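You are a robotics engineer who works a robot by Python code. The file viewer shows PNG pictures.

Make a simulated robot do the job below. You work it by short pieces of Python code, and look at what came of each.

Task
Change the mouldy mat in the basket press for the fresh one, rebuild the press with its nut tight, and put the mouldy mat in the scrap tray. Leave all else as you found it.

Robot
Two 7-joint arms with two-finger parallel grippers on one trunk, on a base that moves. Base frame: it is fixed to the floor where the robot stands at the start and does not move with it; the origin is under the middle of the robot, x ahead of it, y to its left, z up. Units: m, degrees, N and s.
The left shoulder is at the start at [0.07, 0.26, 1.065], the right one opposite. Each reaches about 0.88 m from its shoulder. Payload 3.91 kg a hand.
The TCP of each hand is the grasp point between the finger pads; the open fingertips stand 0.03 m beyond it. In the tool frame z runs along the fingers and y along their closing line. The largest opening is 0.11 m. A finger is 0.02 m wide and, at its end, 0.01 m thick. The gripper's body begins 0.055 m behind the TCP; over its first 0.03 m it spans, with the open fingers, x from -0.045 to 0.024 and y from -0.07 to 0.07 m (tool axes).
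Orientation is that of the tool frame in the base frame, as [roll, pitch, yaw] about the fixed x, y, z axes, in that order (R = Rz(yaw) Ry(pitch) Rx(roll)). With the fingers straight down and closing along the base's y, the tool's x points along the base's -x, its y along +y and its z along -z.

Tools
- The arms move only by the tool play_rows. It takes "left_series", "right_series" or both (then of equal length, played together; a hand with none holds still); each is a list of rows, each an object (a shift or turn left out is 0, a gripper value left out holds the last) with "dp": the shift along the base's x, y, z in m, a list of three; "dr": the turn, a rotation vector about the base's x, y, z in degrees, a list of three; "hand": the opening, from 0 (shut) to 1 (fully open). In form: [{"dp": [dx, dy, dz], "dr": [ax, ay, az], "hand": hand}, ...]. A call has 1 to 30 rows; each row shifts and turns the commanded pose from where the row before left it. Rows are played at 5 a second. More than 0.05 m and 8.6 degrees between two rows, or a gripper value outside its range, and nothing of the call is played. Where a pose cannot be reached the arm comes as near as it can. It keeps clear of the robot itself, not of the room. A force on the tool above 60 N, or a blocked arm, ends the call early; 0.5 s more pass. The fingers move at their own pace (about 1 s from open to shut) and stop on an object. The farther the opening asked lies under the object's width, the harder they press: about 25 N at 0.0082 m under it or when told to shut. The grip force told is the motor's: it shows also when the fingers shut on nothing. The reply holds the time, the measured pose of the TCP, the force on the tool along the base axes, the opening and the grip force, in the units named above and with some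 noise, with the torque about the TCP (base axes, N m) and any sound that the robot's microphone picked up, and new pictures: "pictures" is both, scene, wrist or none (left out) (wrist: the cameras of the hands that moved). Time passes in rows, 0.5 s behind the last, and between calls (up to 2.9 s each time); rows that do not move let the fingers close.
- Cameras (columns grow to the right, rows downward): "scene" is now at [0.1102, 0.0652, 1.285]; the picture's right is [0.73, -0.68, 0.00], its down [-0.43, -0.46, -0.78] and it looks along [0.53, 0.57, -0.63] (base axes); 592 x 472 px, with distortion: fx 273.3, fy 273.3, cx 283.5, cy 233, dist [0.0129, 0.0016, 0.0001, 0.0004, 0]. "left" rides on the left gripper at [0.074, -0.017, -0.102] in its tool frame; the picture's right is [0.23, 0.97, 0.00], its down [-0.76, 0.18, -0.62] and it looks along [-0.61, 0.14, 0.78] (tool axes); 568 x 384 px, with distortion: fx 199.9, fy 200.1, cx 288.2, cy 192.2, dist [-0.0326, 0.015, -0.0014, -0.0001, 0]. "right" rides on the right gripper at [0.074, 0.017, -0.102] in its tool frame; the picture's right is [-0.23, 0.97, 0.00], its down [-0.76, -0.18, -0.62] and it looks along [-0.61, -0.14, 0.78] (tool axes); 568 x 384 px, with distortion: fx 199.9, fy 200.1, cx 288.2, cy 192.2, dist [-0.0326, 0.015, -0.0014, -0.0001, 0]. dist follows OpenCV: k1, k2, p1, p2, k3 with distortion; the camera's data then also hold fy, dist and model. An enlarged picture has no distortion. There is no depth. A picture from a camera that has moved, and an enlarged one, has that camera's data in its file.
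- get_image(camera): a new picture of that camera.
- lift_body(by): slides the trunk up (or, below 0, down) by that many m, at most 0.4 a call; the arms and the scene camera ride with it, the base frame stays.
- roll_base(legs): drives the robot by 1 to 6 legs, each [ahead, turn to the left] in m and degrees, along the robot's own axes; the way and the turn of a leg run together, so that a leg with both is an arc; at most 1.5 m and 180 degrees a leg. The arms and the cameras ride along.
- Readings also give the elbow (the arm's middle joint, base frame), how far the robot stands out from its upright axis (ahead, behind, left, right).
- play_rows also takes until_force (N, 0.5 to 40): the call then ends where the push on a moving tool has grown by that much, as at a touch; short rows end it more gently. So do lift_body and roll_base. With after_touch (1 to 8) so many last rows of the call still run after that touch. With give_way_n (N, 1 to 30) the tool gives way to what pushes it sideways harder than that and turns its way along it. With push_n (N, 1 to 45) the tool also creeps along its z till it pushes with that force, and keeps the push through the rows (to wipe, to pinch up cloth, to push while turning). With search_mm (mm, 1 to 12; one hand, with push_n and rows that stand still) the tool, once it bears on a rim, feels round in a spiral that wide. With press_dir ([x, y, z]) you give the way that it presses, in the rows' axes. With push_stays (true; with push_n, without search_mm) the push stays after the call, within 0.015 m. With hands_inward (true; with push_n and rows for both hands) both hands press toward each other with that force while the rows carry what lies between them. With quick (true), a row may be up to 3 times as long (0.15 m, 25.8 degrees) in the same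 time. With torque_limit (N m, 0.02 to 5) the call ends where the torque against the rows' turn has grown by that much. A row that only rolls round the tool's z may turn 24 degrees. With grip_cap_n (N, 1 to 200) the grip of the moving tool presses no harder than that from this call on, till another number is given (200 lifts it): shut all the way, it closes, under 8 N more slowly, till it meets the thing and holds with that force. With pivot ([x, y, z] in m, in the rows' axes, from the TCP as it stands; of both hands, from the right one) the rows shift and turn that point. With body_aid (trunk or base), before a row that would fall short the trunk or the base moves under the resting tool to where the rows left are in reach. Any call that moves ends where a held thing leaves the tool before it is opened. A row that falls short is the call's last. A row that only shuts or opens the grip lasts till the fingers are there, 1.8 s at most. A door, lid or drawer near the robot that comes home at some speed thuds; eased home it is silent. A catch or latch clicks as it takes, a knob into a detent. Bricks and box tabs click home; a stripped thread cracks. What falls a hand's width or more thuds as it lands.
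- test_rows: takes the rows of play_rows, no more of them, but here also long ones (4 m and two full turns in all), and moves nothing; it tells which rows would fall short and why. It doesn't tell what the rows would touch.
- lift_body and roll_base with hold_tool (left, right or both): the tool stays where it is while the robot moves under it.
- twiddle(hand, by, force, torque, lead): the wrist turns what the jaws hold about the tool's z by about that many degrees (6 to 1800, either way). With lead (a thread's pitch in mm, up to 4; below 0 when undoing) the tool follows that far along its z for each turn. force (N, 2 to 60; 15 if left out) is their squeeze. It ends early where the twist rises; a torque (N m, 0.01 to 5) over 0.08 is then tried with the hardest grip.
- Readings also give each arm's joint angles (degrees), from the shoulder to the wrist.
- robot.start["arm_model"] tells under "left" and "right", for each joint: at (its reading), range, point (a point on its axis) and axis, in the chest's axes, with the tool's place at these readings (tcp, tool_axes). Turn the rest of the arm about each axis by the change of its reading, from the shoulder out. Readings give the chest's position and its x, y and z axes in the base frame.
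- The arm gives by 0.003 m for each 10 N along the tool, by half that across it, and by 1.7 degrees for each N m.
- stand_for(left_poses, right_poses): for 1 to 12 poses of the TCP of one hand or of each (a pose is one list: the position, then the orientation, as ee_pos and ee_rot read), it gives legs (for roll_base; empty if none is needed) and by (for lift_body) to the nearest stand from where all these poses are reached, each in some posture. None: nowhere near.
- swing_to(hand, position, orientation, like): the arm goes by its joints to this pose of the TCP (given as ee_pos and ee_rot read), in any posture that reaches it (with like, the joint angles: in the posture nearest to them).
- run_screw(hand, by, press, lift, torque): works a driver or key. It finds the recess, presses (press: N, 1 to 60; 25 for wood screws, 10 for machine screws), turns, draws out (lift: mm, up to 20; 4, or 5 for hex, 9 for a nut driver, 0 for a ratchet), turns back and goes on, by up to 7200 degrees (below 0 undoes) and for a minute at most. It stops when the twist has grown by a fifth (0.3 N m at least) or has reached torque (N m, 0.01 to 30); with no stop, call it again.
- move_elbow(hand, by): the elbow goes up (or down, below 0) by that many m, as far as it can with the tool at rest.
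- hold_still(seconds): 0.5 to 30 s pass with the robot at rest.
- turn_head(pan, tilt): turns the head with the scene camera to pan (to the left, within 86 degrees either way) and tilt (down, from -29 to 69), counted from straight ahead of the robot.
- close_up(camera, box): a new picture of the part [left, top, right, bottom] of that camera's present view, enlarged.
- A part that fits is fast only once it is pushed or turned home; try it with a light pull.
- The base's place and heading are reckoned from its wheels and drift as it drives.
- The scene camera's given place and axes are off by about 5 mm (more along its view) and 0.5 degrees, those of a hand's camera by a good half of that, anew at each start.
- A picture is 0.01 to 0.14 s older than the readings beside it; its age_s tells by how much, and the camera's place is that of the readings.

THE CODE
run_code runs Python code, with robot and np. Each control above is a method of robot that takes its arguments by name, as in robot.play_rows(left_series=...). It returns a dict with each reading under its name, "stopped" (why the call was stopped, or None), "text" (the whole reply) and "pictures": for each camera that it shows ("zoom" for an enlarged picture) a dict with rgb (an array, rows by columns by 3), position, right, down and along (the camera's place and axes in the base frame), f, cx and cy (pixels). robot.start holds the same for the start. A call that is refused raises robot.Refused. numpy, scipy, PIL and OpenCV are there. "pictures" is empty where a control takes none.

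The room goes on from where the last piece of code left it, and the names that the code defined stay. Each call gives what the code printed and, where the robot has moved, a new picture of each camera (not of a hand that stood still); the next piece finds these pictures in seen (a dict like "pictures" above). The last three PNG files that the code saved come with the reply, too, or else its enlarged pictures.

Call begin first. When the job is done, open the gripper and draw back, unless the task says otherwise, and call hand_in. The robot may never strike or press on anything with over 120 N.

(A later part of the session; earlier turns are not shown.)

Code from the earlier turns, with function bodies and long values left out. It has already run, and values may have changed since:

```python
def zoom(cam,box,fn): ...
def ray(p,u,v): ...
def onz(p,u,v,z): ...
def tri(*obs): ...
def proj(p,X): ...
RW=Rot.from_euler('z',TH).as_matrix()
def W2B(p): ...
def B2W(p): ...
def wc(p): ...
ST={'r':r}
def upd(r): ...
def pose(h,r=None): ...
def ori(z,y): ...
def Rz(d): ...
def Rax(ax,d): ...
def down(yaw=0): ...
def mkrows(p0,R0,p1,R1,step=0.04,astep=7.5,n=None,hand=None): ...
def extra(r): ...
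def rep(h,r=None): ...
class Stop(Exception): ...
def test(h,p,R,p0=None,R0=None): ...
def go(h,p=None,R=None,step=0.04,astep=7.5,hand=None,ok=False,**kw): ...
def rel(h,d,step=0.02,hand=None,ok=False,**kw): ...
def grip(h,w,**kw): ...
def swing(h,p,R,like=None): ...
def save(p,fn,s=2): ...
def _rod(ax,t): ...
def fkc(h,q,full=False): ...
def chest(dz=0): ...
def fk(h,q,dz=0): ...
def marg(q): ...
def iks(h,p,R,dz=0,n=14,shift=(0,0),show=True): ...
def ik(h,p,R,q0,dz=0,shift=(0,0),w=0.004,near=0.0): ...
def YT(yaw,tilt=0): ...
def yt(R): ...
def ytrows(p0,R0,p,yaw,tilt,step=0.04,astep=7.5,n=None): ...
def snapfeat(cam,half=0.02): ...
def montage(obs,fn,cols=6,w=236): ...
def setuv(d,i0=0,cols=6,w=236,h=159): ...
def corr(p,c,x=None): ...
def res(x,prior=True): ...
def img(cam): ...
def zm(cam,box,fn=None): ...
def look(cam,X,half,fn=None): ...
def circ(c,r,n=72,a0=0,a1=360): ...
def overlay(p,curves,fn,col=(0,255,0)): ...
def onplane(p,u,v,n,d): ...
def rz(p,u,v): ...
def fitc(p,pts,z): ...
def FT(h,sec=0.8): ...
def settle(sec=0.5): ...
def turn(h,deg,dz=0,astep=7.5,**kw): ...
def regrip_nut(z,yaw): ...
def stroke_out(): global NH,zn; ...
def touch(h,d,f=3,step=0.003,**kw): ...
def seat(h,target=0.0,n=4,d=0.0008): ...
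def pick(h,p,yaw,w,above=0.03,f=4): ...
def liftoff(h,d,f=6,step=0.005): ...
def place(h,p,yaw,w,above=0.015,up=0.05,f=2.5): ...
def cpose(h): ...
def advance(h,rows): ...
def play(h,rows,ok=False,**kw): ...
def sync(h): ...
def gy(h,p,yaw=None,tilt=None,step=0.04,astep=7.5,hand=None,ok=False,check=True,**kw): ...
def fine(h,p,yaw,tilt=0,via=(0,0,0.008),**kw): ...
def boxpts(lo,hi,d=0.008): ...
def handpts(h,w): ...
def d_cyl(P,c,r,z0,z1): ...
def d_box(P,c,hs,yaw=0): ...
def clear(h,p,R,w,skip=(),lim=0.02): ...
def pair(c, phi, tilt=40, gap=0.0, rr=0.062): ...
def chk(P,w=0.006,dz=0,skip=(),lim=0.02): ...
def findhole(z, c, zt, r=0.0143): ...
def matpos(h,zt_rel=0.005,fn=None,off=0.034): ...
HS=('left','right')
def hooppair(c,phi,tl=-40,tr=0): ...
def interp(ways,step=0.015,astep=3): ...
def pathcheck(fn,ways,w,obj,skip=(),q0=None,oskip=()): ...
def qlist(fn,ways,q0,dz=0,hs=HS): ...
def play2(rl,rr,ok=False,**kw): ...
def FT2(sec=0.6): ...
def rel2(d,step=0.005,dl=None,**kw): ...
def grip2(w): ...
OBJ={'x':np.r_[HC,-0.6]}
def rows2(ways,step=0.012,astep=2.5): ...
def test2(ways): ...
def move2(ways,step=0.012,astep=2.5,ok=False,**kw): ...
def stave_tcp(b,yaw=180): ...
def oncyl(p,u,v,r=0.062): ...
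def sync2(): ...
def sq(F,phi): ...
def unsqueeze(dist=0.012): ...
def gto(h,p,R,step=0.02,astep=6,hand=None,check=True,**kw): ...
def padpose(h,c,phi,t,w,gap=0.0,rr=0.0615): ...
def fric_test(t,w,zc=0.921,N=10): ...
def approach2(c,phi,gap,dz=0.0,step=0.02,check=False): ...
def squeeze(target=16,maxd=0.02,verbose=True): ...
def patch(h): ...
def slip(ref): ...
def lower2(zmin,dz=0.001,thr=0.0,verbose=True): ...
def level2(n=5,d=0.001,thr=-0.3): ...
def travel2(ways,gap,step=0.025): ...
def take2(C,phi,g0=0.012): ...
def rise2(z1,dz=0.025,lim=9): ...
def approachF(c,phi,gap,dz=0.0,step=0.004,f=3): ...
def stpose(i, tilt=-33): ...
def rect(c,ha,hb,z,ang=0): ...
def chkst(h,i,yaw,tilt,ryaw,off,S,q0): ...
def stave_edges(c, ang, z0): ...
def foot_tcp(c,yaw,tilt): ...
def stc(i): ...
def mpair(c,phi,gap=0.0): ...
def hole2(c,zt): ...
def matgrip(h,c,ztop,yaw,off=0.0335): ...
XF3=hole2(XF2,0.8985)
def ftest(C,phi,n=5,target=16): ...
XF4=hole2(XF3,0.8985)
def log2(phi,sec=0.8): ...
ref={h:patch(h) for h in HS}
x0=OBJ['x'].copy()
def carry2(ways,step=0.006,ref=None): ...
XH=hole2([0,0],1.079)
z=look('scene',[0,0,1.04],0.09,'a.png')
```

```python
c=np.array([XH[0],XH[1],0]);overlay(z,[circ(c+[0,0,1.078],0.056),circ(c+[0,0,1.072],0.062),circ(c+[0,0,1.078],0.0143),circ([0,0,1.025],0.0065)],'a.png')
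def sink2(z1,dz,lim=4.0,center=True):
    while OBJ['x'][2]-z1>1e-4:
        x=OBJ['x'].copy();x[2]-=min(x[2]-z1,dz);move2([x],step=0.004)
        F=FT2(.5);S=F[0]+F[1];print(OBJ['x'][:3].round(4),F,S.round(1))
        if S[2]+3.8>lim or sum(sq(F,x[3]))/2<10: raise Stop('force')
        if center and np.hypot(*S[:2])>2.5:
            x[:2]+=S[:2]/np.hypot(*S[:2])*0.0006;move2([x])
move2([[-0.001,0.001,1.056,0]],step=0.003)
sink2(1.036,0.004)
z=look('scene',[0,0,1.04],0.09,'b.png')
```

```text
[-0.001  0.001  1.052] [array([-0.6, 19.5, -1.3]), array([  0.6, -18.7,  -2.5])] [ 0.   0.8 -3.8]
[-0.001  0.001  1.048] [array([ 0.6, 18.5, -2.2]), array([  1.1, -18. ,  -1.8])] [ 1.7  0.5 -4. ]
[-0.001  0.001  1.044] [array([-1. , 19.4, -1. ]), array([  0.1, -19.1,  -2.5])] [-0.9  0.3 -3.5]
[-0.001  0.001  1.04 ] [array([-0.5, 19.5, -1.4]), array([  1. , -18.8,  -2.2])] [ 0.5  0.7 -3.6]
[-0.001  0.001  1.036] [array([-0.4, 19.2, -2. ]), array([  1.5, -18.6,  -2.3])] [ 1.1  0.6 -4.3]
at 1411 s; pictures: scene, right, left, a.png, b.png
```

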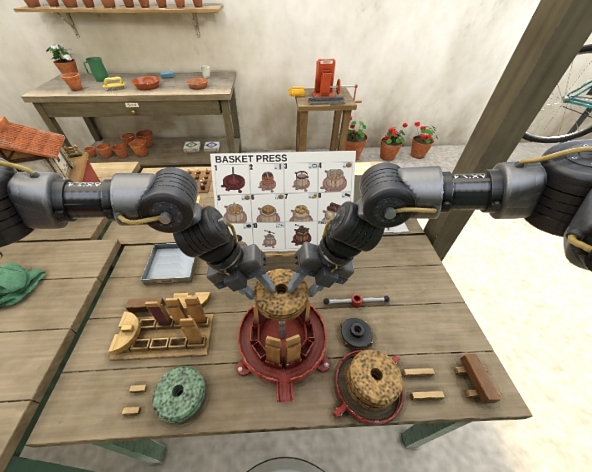

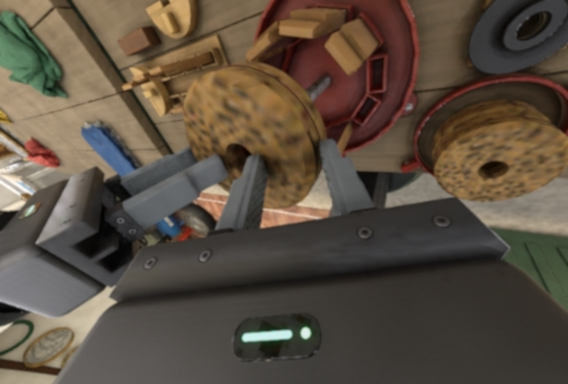

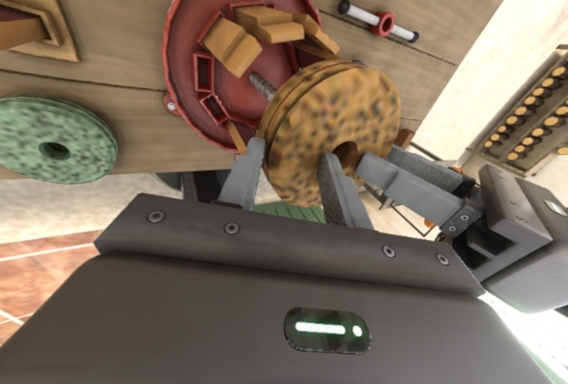

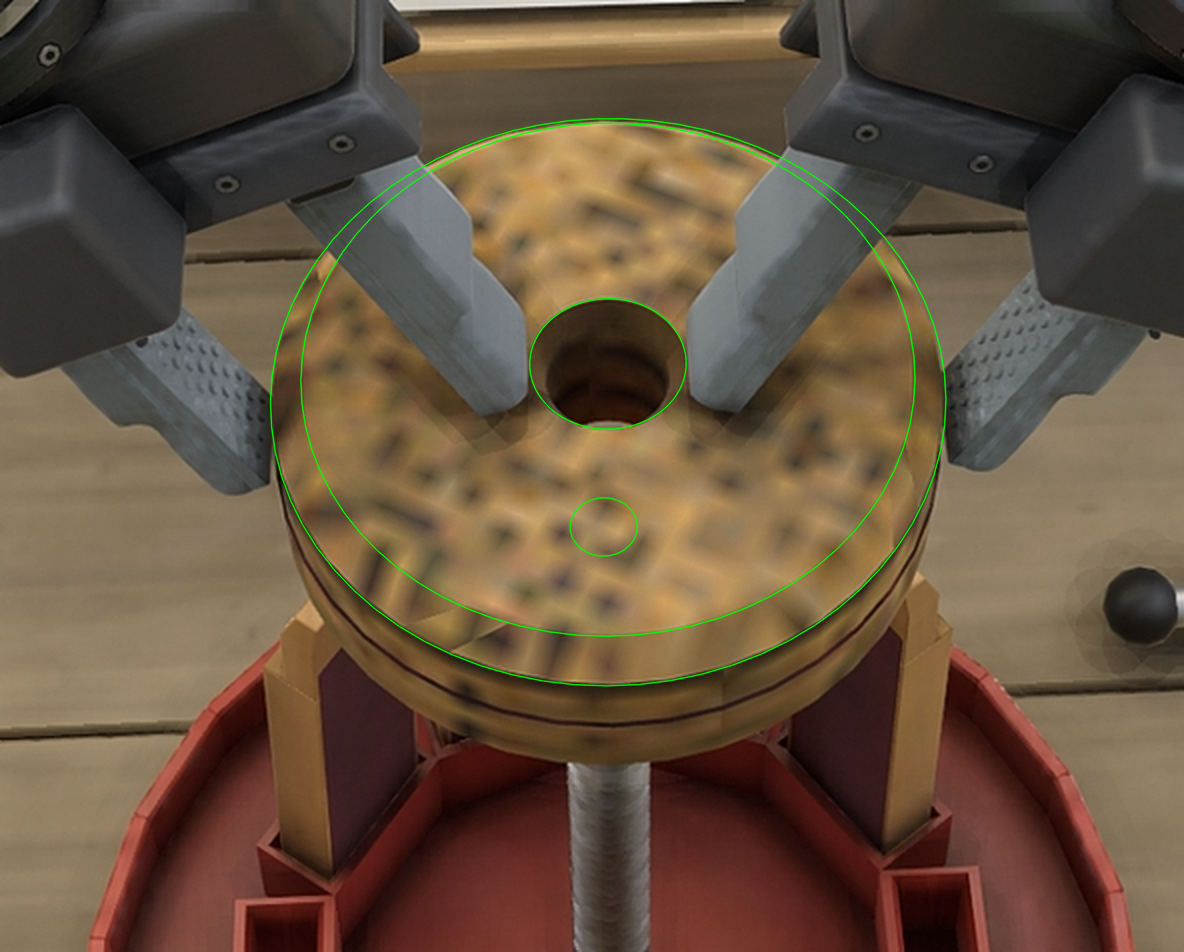

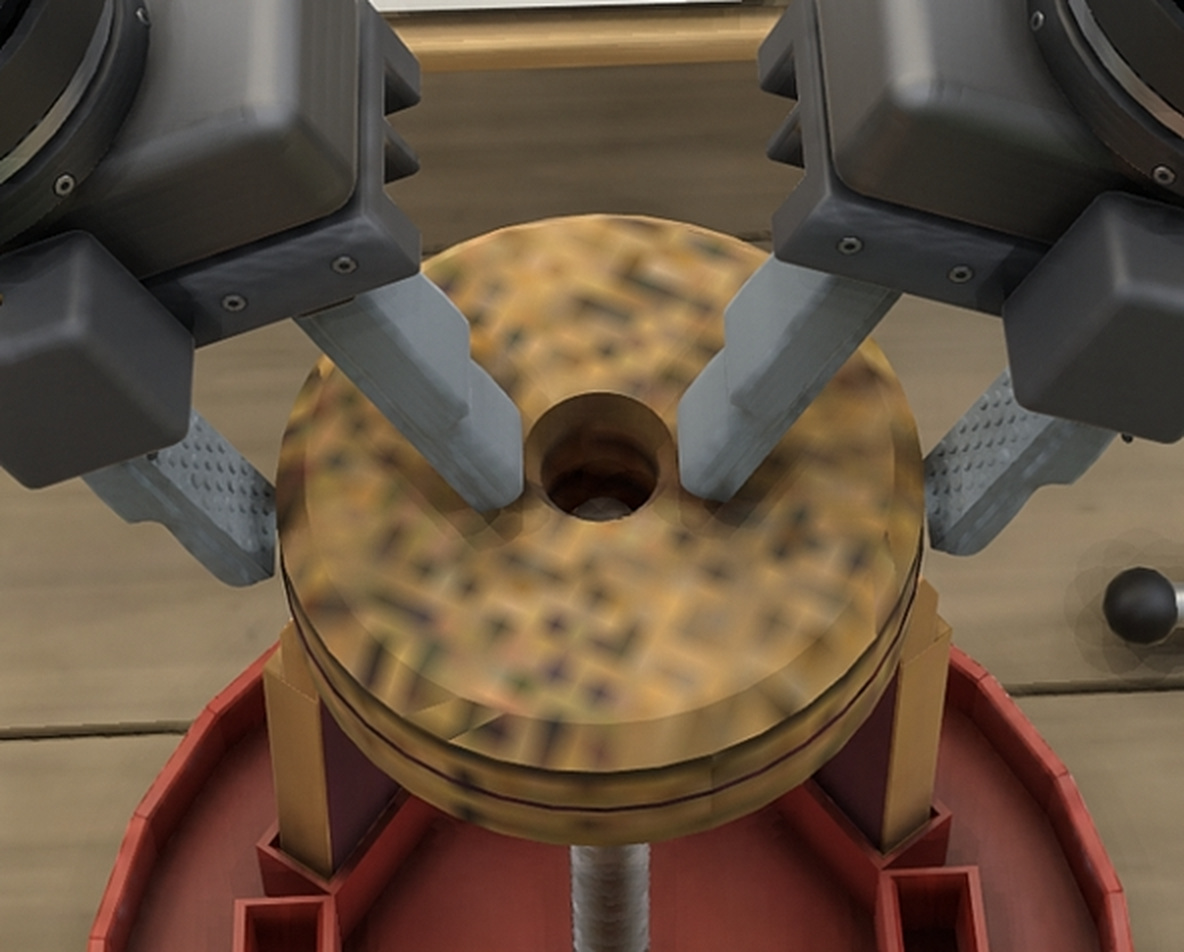

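```python
sink2(1.0,0.009)
sink2(0.975,0.0125)
sink2(0.955,0.007)
sink2(0.88,0.015)
rep('left');rep('right')
for h in HS: print(clear(h,pose(h)[0]-[0,0,0.04],pose(h)[1],0.042,skip=('hoop',),lim=0.01))
z=look('scene',[0,0,0.93],0.11,'b.png')
```

```text
[-0.001  0.001  1.027] [array([-0.6, 19.2, -0.9]), array([  1.8, -20.1,  -2.3])] [ 1.2 -0.9 -3.2]
[-0.001  0.001  1.018] [array([-0.5, 18.9, -1.5]), array([ -1. , -19.1,  -2.4])] [-1.5 -0.2 -3.9]
[-0.001  0.001  1.009] [array([-0.9, 18.5, -1.2]), array([  0.3, -19.4,  -2.9])] [-0.6 -0.9 -4.1]
[-0.001  0.001  1.   ] [array([-0.2, 19.4, -2.2]), array([  1.2, -19.2,  -2.2])] [ 1.   0.2 -4.4]
[-0.001   0.001   0.9875] [array([-1.3, 17.9, -1.6]), array([  0. , -18.8,  -1.9])] [-1.3 -0.9 -3.5]
[-0.001  0.001  0.975] [array([ 0.1, 17.6, -1.8]), array([  1.2, -17.3,  -1.4])] [ 1.3  0.3 -3.2]
[-0.001  0.001  0.968] [array([-1.7, 17.6, -1.7]), array([  1. , -17.4,  -2.6])] [-0.7  0.2 -4.3]
[-0.001  0.001  0.961] [array([-0.9, 17.5, -1. ]), array([  0.4, -18.8,  -2.1])] [-0.5 -1.3 -3.1]
[-0.001  0.001  0.955] [array([-1.1, 18.8, -1.8]), array([  0.5, -18.1,  -1.4])] [-0.6  0.7 -3.2]
[-0.001  0.001  0.94 ] [array([ 0.3, 18.8, -1.3]), array([  0.2, -18.4,  -1.8])] [ 0.5  0.4 -3.1]
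[-0.001  0.001  0.925] [array([-1.6, 17.3, -2.1]), array([  0.3, -17.4,  -2.5])] [-1.3 -0.1 -4.6]
[-0.001  0.001  0.91 ] [array([ 0.4, 17.2, -2.5]), array([  0.2, -17.6,  -1.9])] [ 0.6 -0.4 -4.4]
[-0.001  0.001  0.895] [array([-1. , 17.6, -2.2]), array([  0.1, -17.6,  -2.3])] [-0.9  0.  -4.5]
[-0.001  0.001  0.88 ] [array([-0.4, 15.8, -2.6]), array([  0.6, -16.7,  -1.9])] [ 0.2 -0.9 -4.5]
left p [-0.0031  0.057   0.9129] z [-0.003 -0.431 -0.903] y [ 0.005 -0.903  0.431] F [-0.4 15.8 -2.6] T [0.58 0.03 0.07] open 0.0413 grip 7.5 q [71.9, 23.6, -106.7, 93.9, -42.6, -8.5, -23.8]
right p [-0.0043 -0.0545  0.9147] z [ 0.001  0.424 -0.906] y [-0.009 -0.906 -0.424] F [  0.6 -16.7  -1.9] T [-0.61  0.   -0.07] open 0.041 grip 7.4 q [73.6, 19.5, -108.8, 90.2, -42.5, -4.8, -26.3]
[(0.001, 'body', 'st9'), (0.005, 'body', 'spindle'), (0.007, 'fing', 'spindle')]
[(0.002, 'body', 'spindle'), (0.002, 'body', 'st6'), (0.005, 'fing', 'spindle')]
at 1432 s; pictures: scene, right, left, b.png
```

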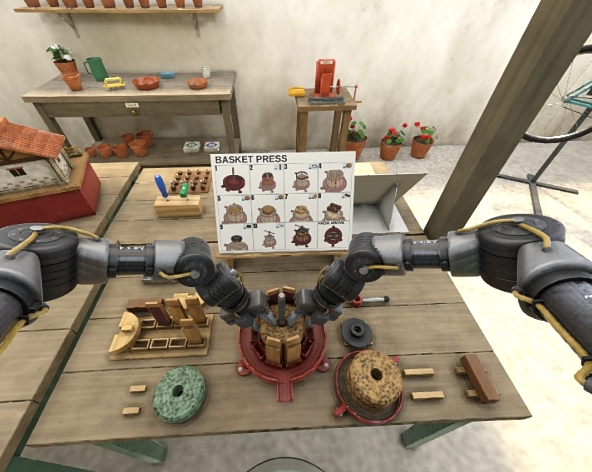

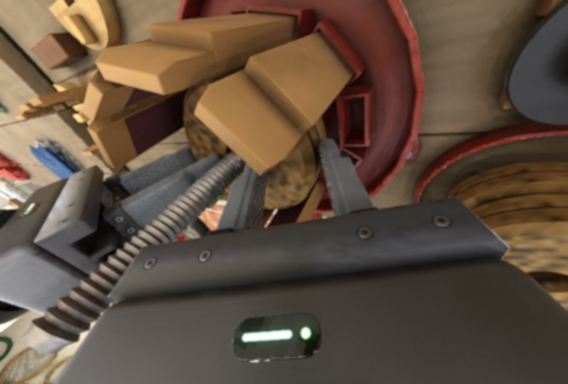

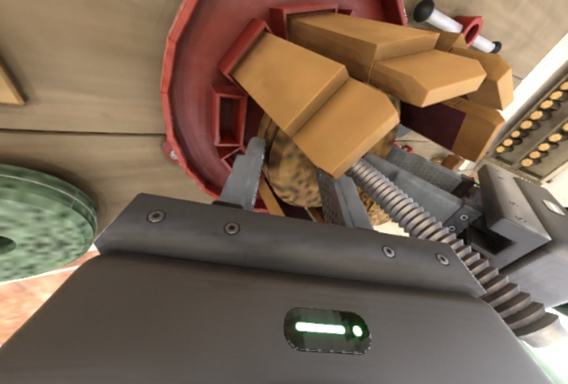

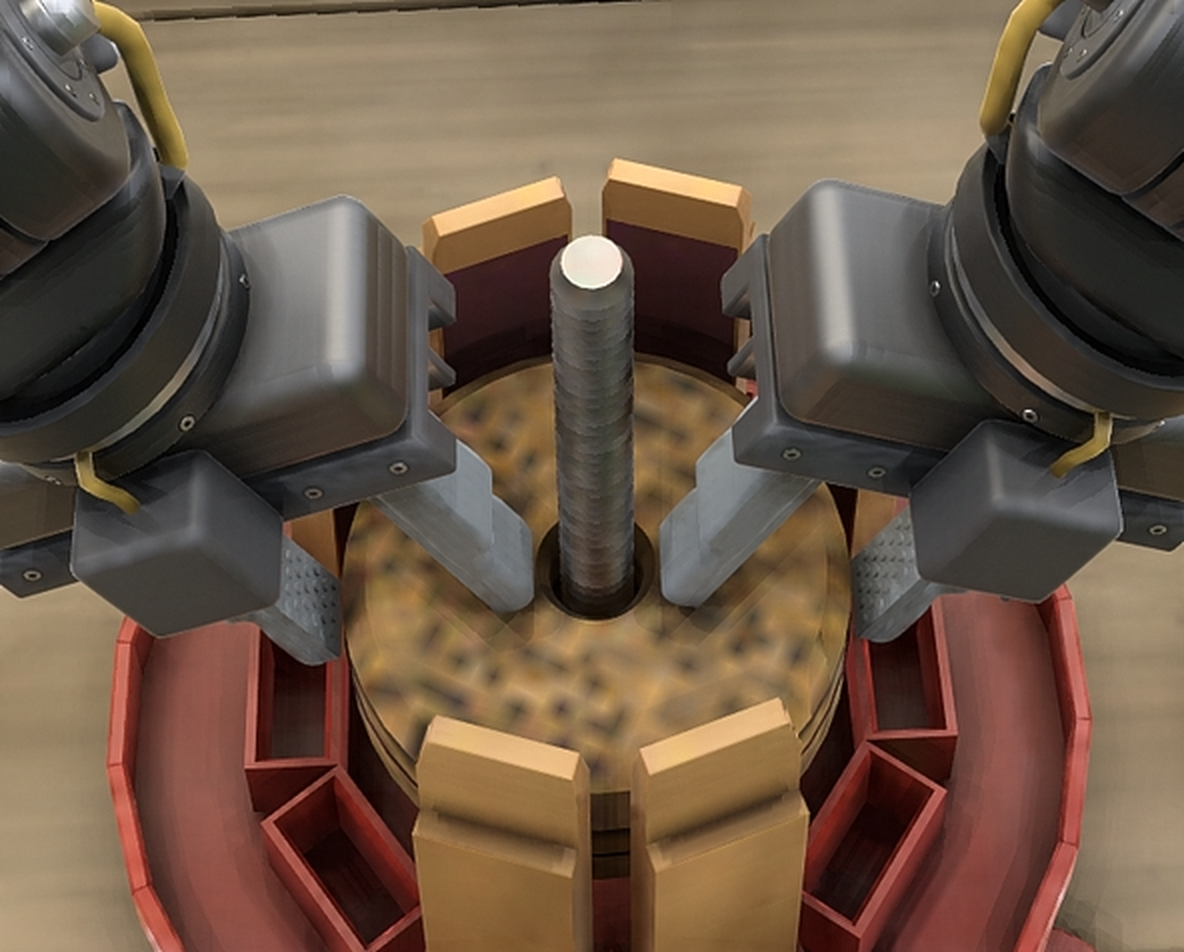

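```python
squeeze(19)
x=OBJ['x'].copy();x[1]-=0.0005;x[0]-=0.0005;move2([x])
sink2(0.846,0.006)
lower2(0.832)
rep('left');rep('right')
for h,s in(('left',1),('right',-1)):
    z=look(h,[0,s*0.064,0.842],0.025)
    overlay(z,[circ([0,0,0.844],0.062),circ([0,0,0.85],0.056)],h+'.png')
```

```text
squeezed 1.1 mm [array([-0.7, 18.8, -2.3]), array([  1. , -17.9,  -2.2])]
[-0.0015  0.0005  0.874 ] [array([-1.1, 18.8, -2.1]), array([  0.2, -19.5,  -2. ])] [-0.9 -0.7 -4.1]
[-0.0015  0.0005  0.868 ] [array([-0.5, 18.5, -2.3]), array([  0.1, -19. ,  -2.4])] [-0.4 -0.5 -4.7]
[-0.0015  0.0005  0.862 ] [array([-0.2, 18.3, -2.1]), array([ -0.1, -18.6,  -2.1])] [-0.3 -0.3 -4.2]
[-0.0015  0.0005  0.856 ] [array([-0.6, 18.8, -2.1]), array([  0.5, -18.6,  -0.8])] [-0.1  0.2 -2.9]
[-0.0015  0.0005  0.85  ] [array([-0.6, 17.8, -2.2]), array([  0. , -19.1,  -1.7])] [-0.6 -1.3 -3.9]
[-0.0015  0.0005  0.846 ] [array([ 0.1, 17.6, -2. ]), array([  1.1, -19.6,  -1.7])] [ 1.2 -2.  -3.7]
[(0.846, -4.0), (0.845, -4.2), (0.844, -2.5), (0.843, -3.6), (0.842, -3.2), (0.841, 2.1)] [array([-0.7, 17.3, -0.4]), array([ -0.2, -16.5,   2.5])]
left p [-0.0031  0.0552  0.8752] z [-0.001 -0.427 -0.904] y [ 0.006 -0.904  0.427] F [-0.7 17.3 -0.4] T [0.64 0.03 0.04] open 0.0414 grip 8.1 q [68.0, 22.0, -107.7, 88.1, -39.7, -8.2, -28.1]
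right p [-0.0048 -0.0556  0.8756] z [-0.004  0.421 -0.907] y [-0.008 -0.907 -0.421] F [ -0.2 -16.5   2.5] T [-0.63  0.06 -0.1 ] open 0.0411 grip 6.9 q [69.7, 17.8, -109.9, 84.2, -39.8, -4.3, -30.5]
at 1447 s; pictures: scene, right, left, left.png, right.png
```

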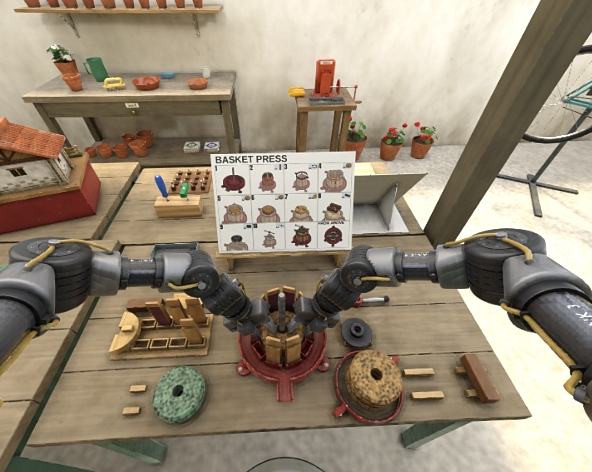

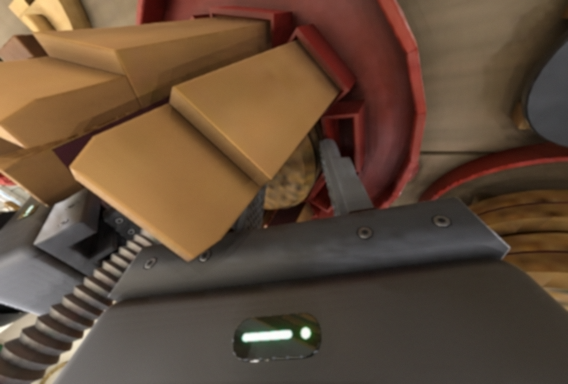

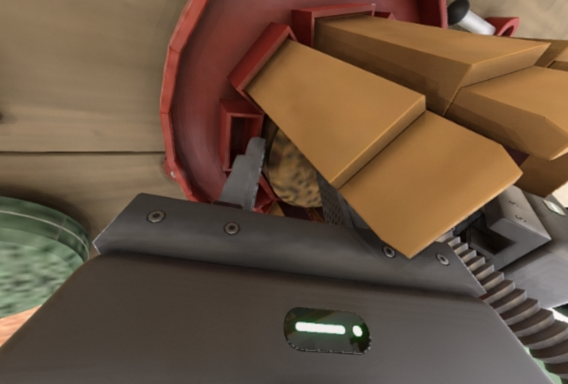

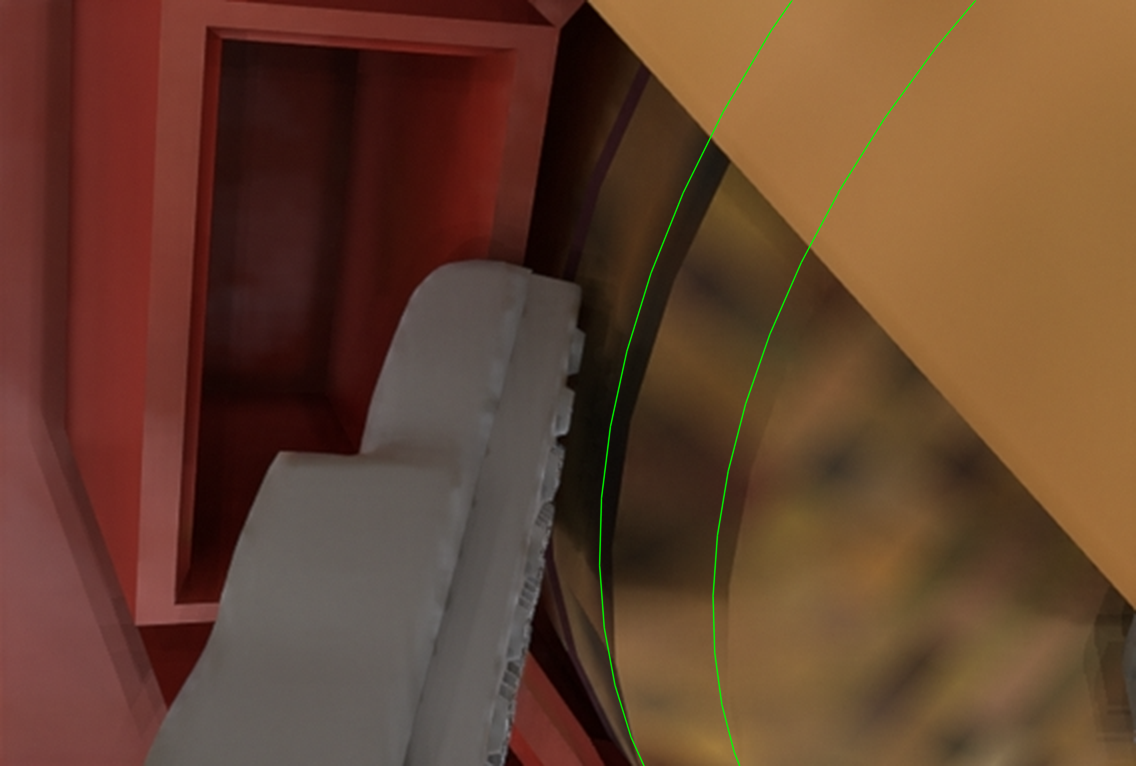

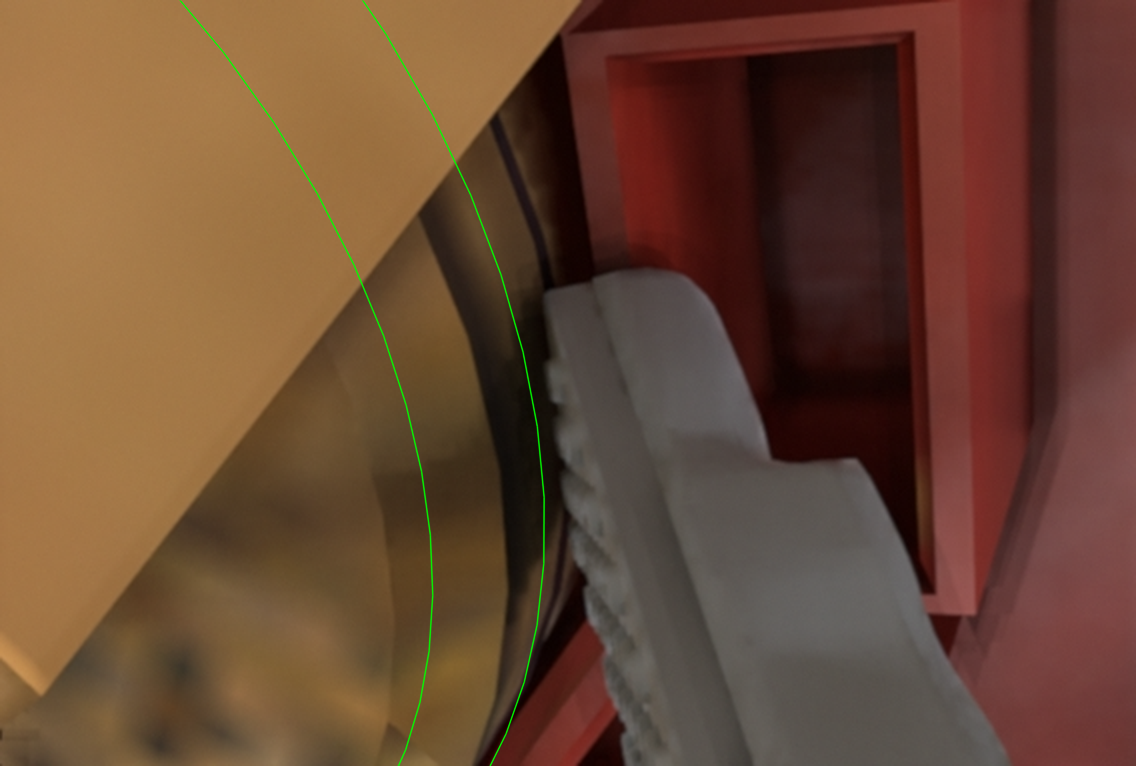

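```python
x=OBJ['x'].copy();x[2]+=0.001;move2([x])
unsqueeze(0.010);print(FT2())
unsqueeze(0.008);print(FT2(),ST['r']['text'][-200:])
rel2(np.array([0,0,0.012]),step=0.004);sync2()
approach2([0,0,0.90],0,0.012,step=0.008)
approach2([0,0,0.97],0,0.014,step=0.015);sync2()
z=look('scene',[0,0,0.87],0.10);c,s=findhole(z,[0,0],0.85);print(c,s)
overlay(z,[circ([0,0,0.85],0.056)],'a.png')
```

```text
[array([-0.7,  2.8,  0.9]), array([-0.6, -1.9, -0.4])]
[array([-0.7,  0.7,  0. ]), array([-0.1,  0.6,  0.3])]  [0.589, 0.284, 0.465, 0.44]
chest position: [0.0562, 0.3338, 1.3662]
chest axes: [[0.9614, 0.2751, -0.0002], [-0.2751, 0.9614, 0.0], [0.0002, 0.0001, 1.0]]
head pan, tilt: [0.0, 45.1]
stops so far: 2
[-0.0008  0.0006  0.85  ] 12.218103
at 1457 s; pictures: scene, right, left, a.png
```

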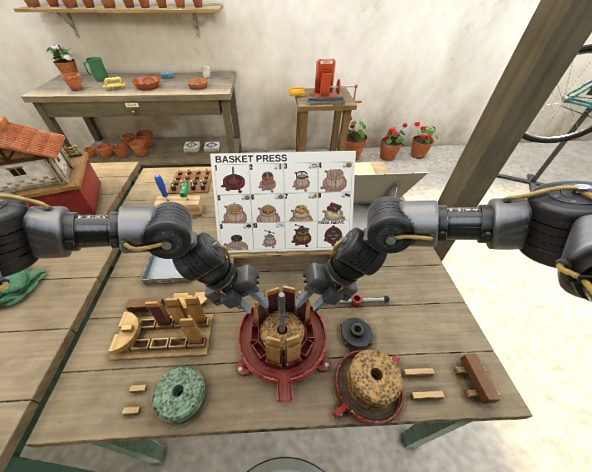

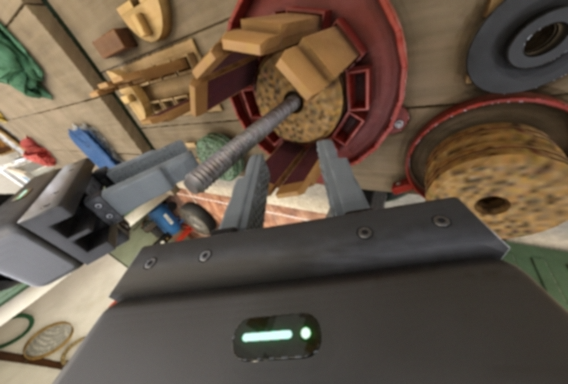

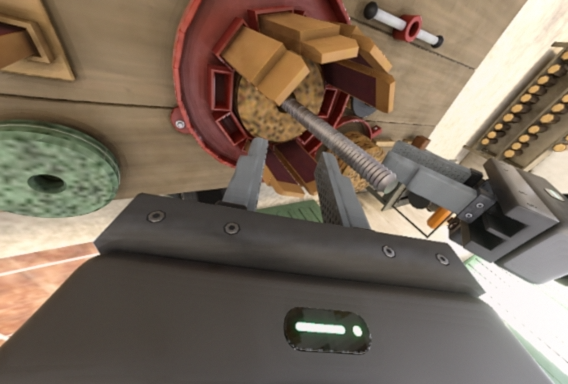

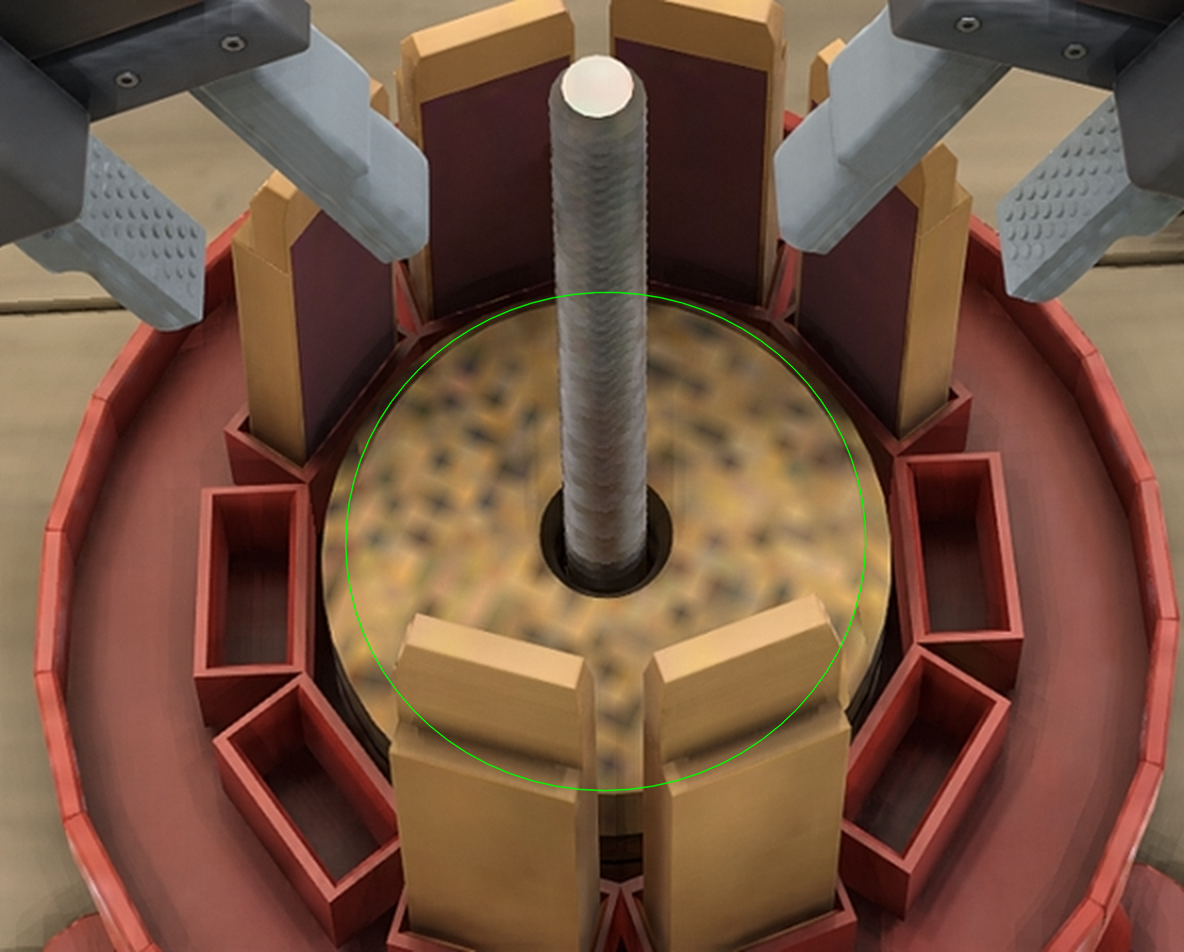

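```python
def fetch2(cguess,zt):
    global ref
    travel2([[0,0,1.06,0],[-0.04,-0.13,1.068,0],[-0.10,-0.21,1.03,8],[-0.125,-0.226,0.96,18],[cguess[0],cguess[1],zt+0.037,24]],0.014)
    sync2();sync2()
    X=hole2(cguess,zt)
    if np.linalg.norm(X-[cguess[0],cguess[1],zt])>0.008: raise Stop('mat not where expected')
    take2([X[0],X[1],zt-0.0145],24);squeeze(20)
    ref={h:patch(h) for h in HS}
    for i in range(4):
        x=OBJ['x'].copy();x[2]+=0.002;move2([x]);print(log2(24,.5),slip(ref))
    squeeze(20)
    x0=OBJ['x'].copy()
    for d,st in(([0,0,0.008,0],0.004),([0,0,0,0],0.006),([0.006,0.006,0.004,-2],0.008),([0,0,0.002,0],0.008)):
        move2([x0+d],step=st);l=log2(24,.5);print(d,l,slip(ref))
        if l[0][0][1]<10: raise Stop('slipped')
DA=-0.002
fetch2([-0.1286,-0.2264],0.858)
```

```text
left [-0.129  -0.2276  0.858 ] 14.762738
right [-0.1284 -0.2266  0.858 ] 14.84802
tri [-0.1286 -0.2269  0.8584] [0.0004, 0.0004]
[array([ 0. , -0.9, -0.9]), array([-0.7, -0.3,  0.5])]
[array([-0.8,  0.6, -0.2]), array([-0.7,  0.5, -0.2])]
squeezed 12.2 mm [array([-7.4, 15.7,  4.6]), array([  5.8, -13.8,   0. ])]
squeezed 1.4 mm [array([-8.2, 19. ,  4.3]), array([  8.1, -16.5,   0.4])]
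[([-0.5, 19.0, -0.6], 0.06, 0.8794, 0.0408), ([-0.4, -18.9, -2.0], -0.05, 0.8792, 0.0417)] [(0.1, 0.2, 1.0), (0.3, -0.2, 0.98)]
[([0.3, 19.9, -2.0], 0.06, 0.8803, 0.0411), ([0.7, -20.0, -1.4], -0.05, 0.8809, 0.0419)] [(0.0, 0.3, 0.99), (0.4, -0.4, 0.98)]
[([0.4, 19.7, -2.0], 0.05, 0.8818, 0.0409), ([-0.6, -19.0, -2.2], -0.06, 0.884, 0.042)] [(-0.1, 0.2, 0.99), (0.3, -0.3, 0.98)]
[([0.2, 19.0, -3.3], 0.06, 0.885, 0.0409), ([-1.5, -20.0, -1.6], -0.08, 0.8864, 0.042)] [(-0.3, 0.0, 0.99), (0.2, -0.2, 0.98)]
squeezed 0.0 mm [array([-7.6, 17.8, -1.3]), array([  7. , -18.6,  -1.5])]
[0, 0, 0.008, 0] [([0.7, 19.7, -2.5], 0.04, 0.8933, 0.0409), ([0.4, -19.9, -2.0], -0.08, 0.895, 0.0417)] [(-0.2, 0.3, 0.99), (0.0, -0.3, 0.97)]
[0, 0, 0, 0] [([-0.5, 18.7, -1.9], 0.08, 0.8841, 0.041), ([-0.2, -19.0, -0.7], -0.07, 0.887, 0.0422)] [(-0.4, 0.1, 0.99), (-0.1, -0.2, 0.97)]
[0.006, 0.006, 0.004, -2] [([0.6, 19.4, -2.4], 0.06, 0.8867, 0.041), ([-0.6, -18.1, -1.8], -0.06, 0.8916, 0.042)] [(-0.6, 0.0, 0.98), (-0.2, -0.3, 0.97)]
[0, 0, 0.002, 0] [([-0.3, 18.0, -1.7], 0.04, 0.8869, 0.041), ([-0.8, -18.0, -2.1], -0.06, 0.8887, 0.0418)] [(-0.4, 0.1, 0.99), (-0.1, -0.1, 0.97)]
at 1492 s; pictures: scene, right, left, 2274_zoom.png, 2277_zoom.png, 2278_zoom.png
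```

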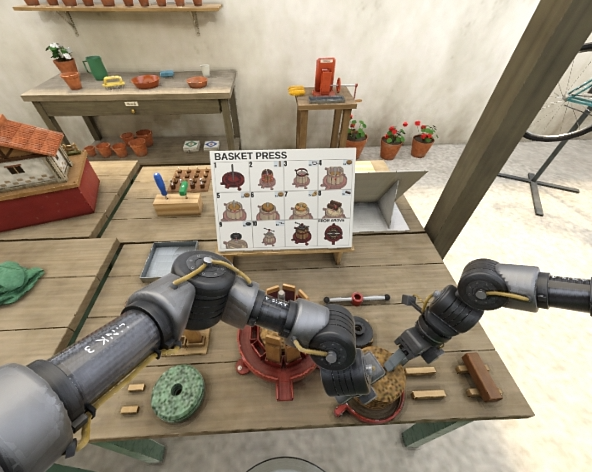

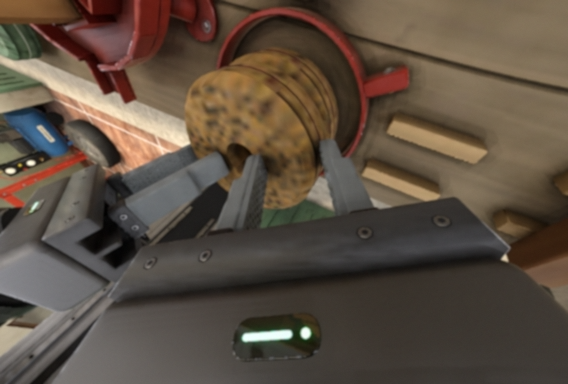

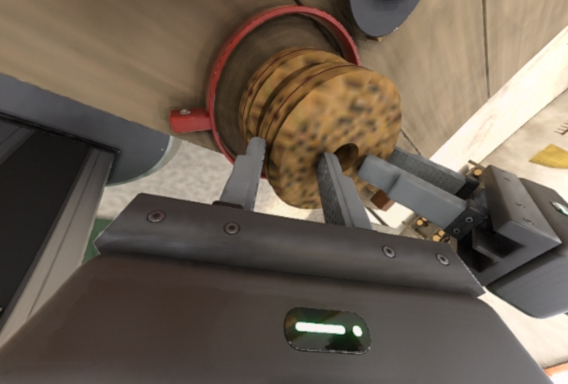

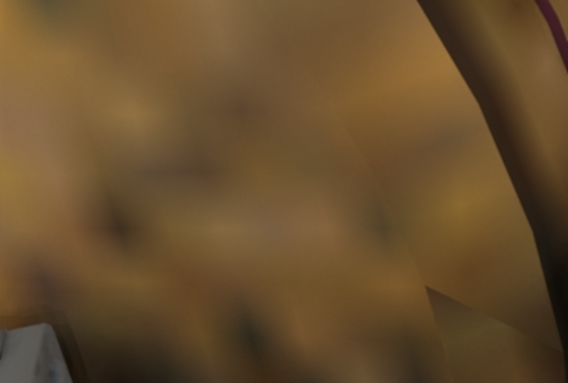

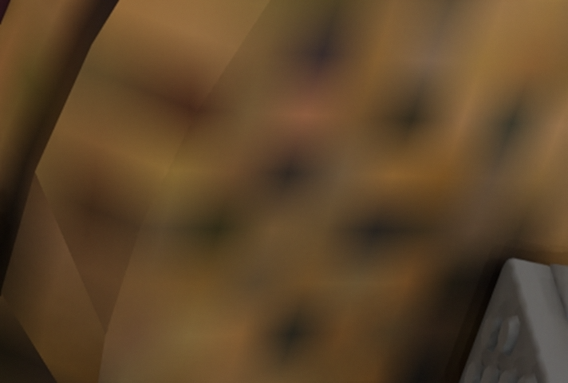

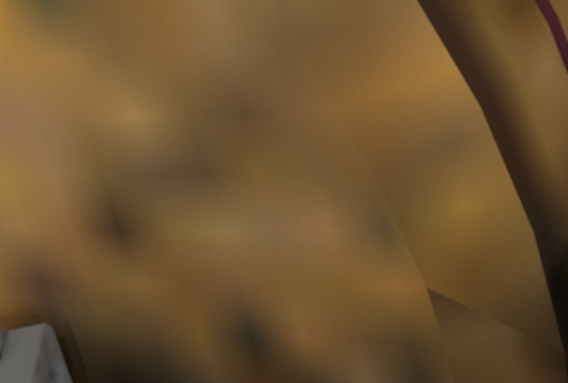

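```python
squeeze(20.5)
carry2([[-0.127,-0.224,0.89,24],[-0.125,-0.224,0.93,22],[-0.125,-0.224,0.975,17],[-0.10,-0.21,1.02,8],[-0.04,-0.13,1.065,0],[0,0,1.065,0]],ref=ref)
XH=hole2([0,0],1.078)
z=look('scene',[0,0,1.04],0.09)
cs,s=findhole(z,[0,0],1.078);print(cs,s)
c=np.array([cs[0],cs[1],0]);overlay(z,[circ(c+[0,0,1.078],0.056),circ(c+[0,0,1.072],0.062),circ(c+[0,0,1.078],0.0143)],'a.png')
```

```text
squeezed 0.6 mm [array([-8.9, 18.9, -3.4]), array([  7.5, -17.4,  -1.3])]
[-0.127 -0.224  0.89  24.   ] [([0.5, 22.3, -2.8], 0.09, 0.9241, 0.0419), ([-1.1, -22.3, -1.5], -0.08, 0.9246, 0.0425)] [(-0.5, 0.2, 0.99), (0.8, -0.5, 0.97)]
[-0.125 -0.224  0.93  22.   ] [([-0.1, 20.6, -2.2], 0.06, 0.9626, 0.0417), ([0.1, -20.7, -1.8], -0.06, 0.9654, 0.0423)] [(-0.3, 0.3, 0.99), (0.6, -0.4, 0.96)]
[-0.125 -0.224  0.975 17.   ] [([-0.4, 21.4, -1.8], 0.05, 1.0079, 0.0415), ([0.2, -20.9, -1.0], -0.07, 1.0097, 0.0424)] [(-0.6, 0.0, 0.98), (0.3, -0.3, 0.97)]
[-0.1  -0.21  1.02  8.  ] [([0.6, 21.5, -2.0], 0.03, 1.0539, 0.0415), ([-0.9, -21.5, -2.4], -0.06, 1.0544, 0.0425)] [(-0.1, 0.6, 0.97), (0.9, -1.1, 0.85)]
[-0.04  -0.13   1.065  0.   ] [([1.2, 21.0, -2.0], 0.1, 1.0993, 0.0413), ([-1.8, -21.8, -2.1], -0.03, 1.0994, 0.0421)] [(0.2, 0.3, 0.98), (0.5, -0.6, 0.88)]
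[0.    0.    1.065 0.   ] [([0.6, 20.0, -1.1], 0.08, 1.1003, 0.041), ([-0.2, -18.8, -1.3], -0.05, 1.0994, 0.0421)] [(0.2, 0.2, 0.98), (0.7, -0.4, 0.94)]
left [ 0.002  -0.0024  1.078 ] 6.1067486
right [0.003  0.0004 1.078 ] 9.288443
tri [ 0.0033 -0.0007  1.0793] [0.0004, 0.0004]
[ 0.0034 -0.0016  1.078 ] 13.301992
at 1514 s; pictures: scene, right, left, a.png
```

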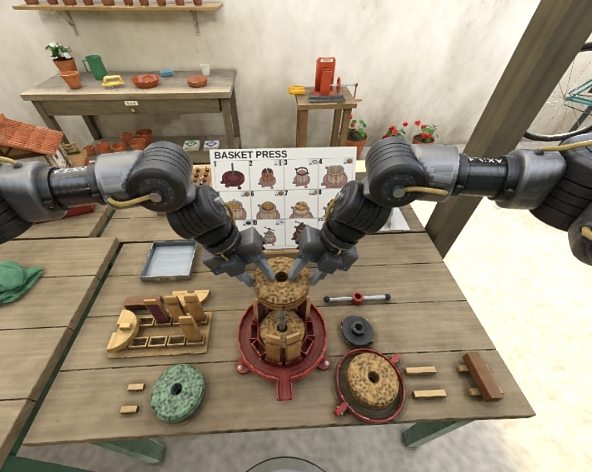

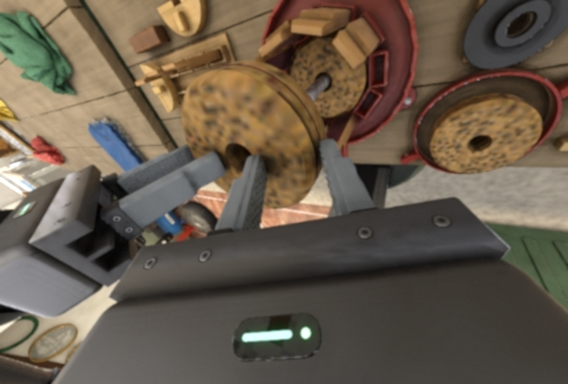

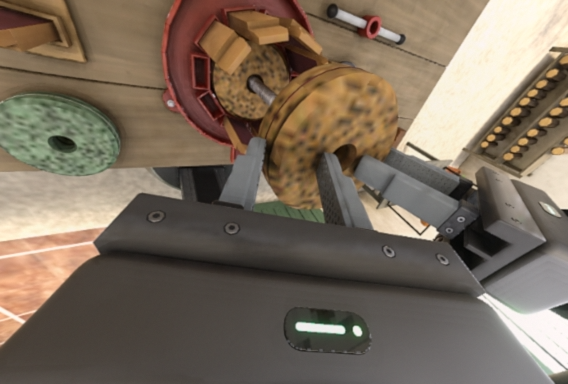

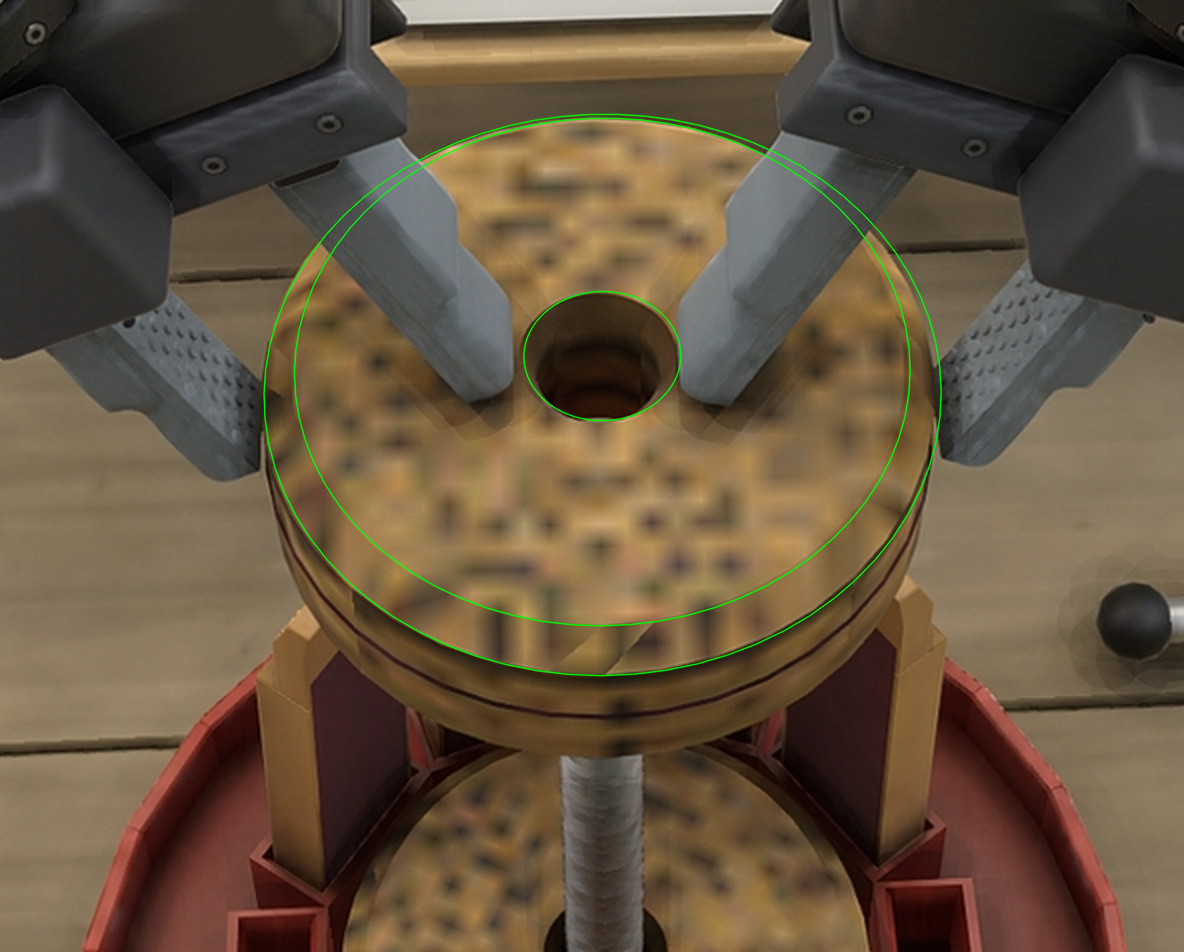

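```python
def put2(dxy,ztouch):
    move2([[dxy[0],dxy[1],1.065,0]]);move2([[dxy[0],dxy[1],1.056,0]],step=0.003)
    sink2(1.036,0.004)
    sink2(1.0,0.009)
    sink2(0.975,0.0125)
    sink2(0.955,0.007)
    squeeze(18.5)
    sink2(ztouch+0.009,0.015)
    lower2(ztouch-0.006)
    level2()
    unsqueeze(0.010);unsqueeze(0.009);print(FT2())
    rel2(np.array([0,0,0.012]),step=0.004);sync2()
    approach2([0,0,ztouch+0.05],0,0.012,step=0.008)
    approach2([0,0,1.0],0,0.014,step=0.015);sync2()
    z=look('scene',[0,0,0.9],0.10);c,s=findhole(z,[0,0],ztouch+0.014);print(c,s)
    overlay(z,[circ([0,0,ztouch+0.014],0.056)],'a.png')
put2([-0.003,0.001],0.876)
```

```text
[-0.003  0.001  1.052] [array([ 0.6, 20. , -1.4]), array([ -0.2, -20.4,  -2.5])] [ 0.4 -0.4 -3.9]
[-0.003  0.001  1.048] [array([ 0.6, 20. , -2.1]), array([ -0.3, -21.3,  -1.7])] [ 0.3 -1.3 -3.8]
[-0.003  0.001  1.044] [array([ 0.6, 21.1, -1.3]), array([ -0.7, -19.9,  -2.5])] [-0.1  1.2 -3.8]
[-0.003  0.001  1.04 ] [array([ 0.8, 19.8, -2.2]), array([ -0.1, -19.2,  -2. ])] [ 0.7  0.6 -4.2]
[-0.003  0.001  1.036] [array([ 0.2, 18.1, -2.4]), array([  0.2, -19.6,  -2.7])] [ 0.4 -1.5 -5.1]
[-0.003  0.001  1.027] [array([ 0.1, 19.8, -1.3]), array([ -0.6, -19.1,  -2.2])] [-0.5  0.7 -3.5]
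[-0.003  0.001  1.018] [array([ 0.3, 20.2, -1.1]), array([ -0.1, -18.6,  -2.2])] [ 0.2  1.6 -3.3]
[-0.003  0.001  1.009] [array([ 0.2, 19.4, -1.6]), array([ -2.1, -20.1,  -2.5])] [-1.9 -0.7 -4.1]
[-0.003  0.001  1.   ] [array([ 0.6, 20.4, -2.3]), array([ -0.5, -19.7,  -2.6])] [ 0.1  0.7 -4.9]
[-0.003   0.001   0.9875] [array([ 0.2, 18.1, -2.5]), array([  0.3, -19.1,  -2.1])] [ 0.5 -1.  -4.6]
[-0.003  0.001  0.975] [array([ 0. , 17.7, -1.5]), array([ -0.3, -18.3,  -2.6])] [-0.3 -0.6 -4.1]
[-0.003  0.001  0.968] [array([ 0.2, 19.5, -2. ]), array([ -0.2, -19. ,  -2.2])] [ 0.   0.5 -4.2]
[-0.003  0.001  0.961] [array([ 0.1, 17.8, -1.3]), array([ -0.2, -18.5,  -2.3])] [-0.1 -0.7 -3.6]
[-0.003  0.001  0.955] [array([-0.2, 19. , -1.8]), array([ -1.1, -18.7,  -2.4])] [-1.3  0.3 -4.2]
squeezed 0.0 mm [array([ 0.7, 18.8, -1.6]), array([ -1.4, -19.4,  -2.1])]
[-0.003  0.001  0.94 ] [array([-0.1, 17.9, -1.6]), array([ -0.3, -18.5,  -1.5])] [-0.4 -0.6 -3.1]
[-0.003  0.001  0.925] [array([-0.5, 17.9, -1.9]), array([  0.5, -18.6,  -2.4])] [ 0.  -0.7 -4.3]
[-0.003  0.001  0.91 ] [array([ 0.6, 15.8, -2.1]), array([ -0.1, -16.3,  -1.2])] [ 0.5 -0.5 -3.3]
[-0.003  0.001  0.895] [array([ 1.2, 16.5, -2.4]), array([ -0.2, -16.4,  -2. ])] [ 1.   0.1 -4.4]
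[-0.003  0.001  0.885] [array([ 0.2, 17.6, -3. ]), array([ -0.3, -16.7,  -1.8])] [-0.1  0.9 -4.8]
[(0.885, -3.3), (0.884, -4.6), (0.883, -4.1), (0.882, -3.6), (0.881, -3.9), (0.88, -3.8), (0.879, -3.1), (0.878, -4.6), (0.877, -3.0), (0.876, -2.7), (0.875, 2.7)] [array([ 0.7, 17.5,  0.6]), array([  0.5, -18.5,   2.1])]
level 1 [array([ 0.2, 18.4,  1.5]), array([  1.3, -18.2,   1.6])]
[array([ 0.1,  0.4, -0.3]), array([-0.1, -0.7, -0.2])]
[-0.001  -0.0004  0.89  ] 12.410238
at 1565 s; pictures: scene, right, left, a.png
```

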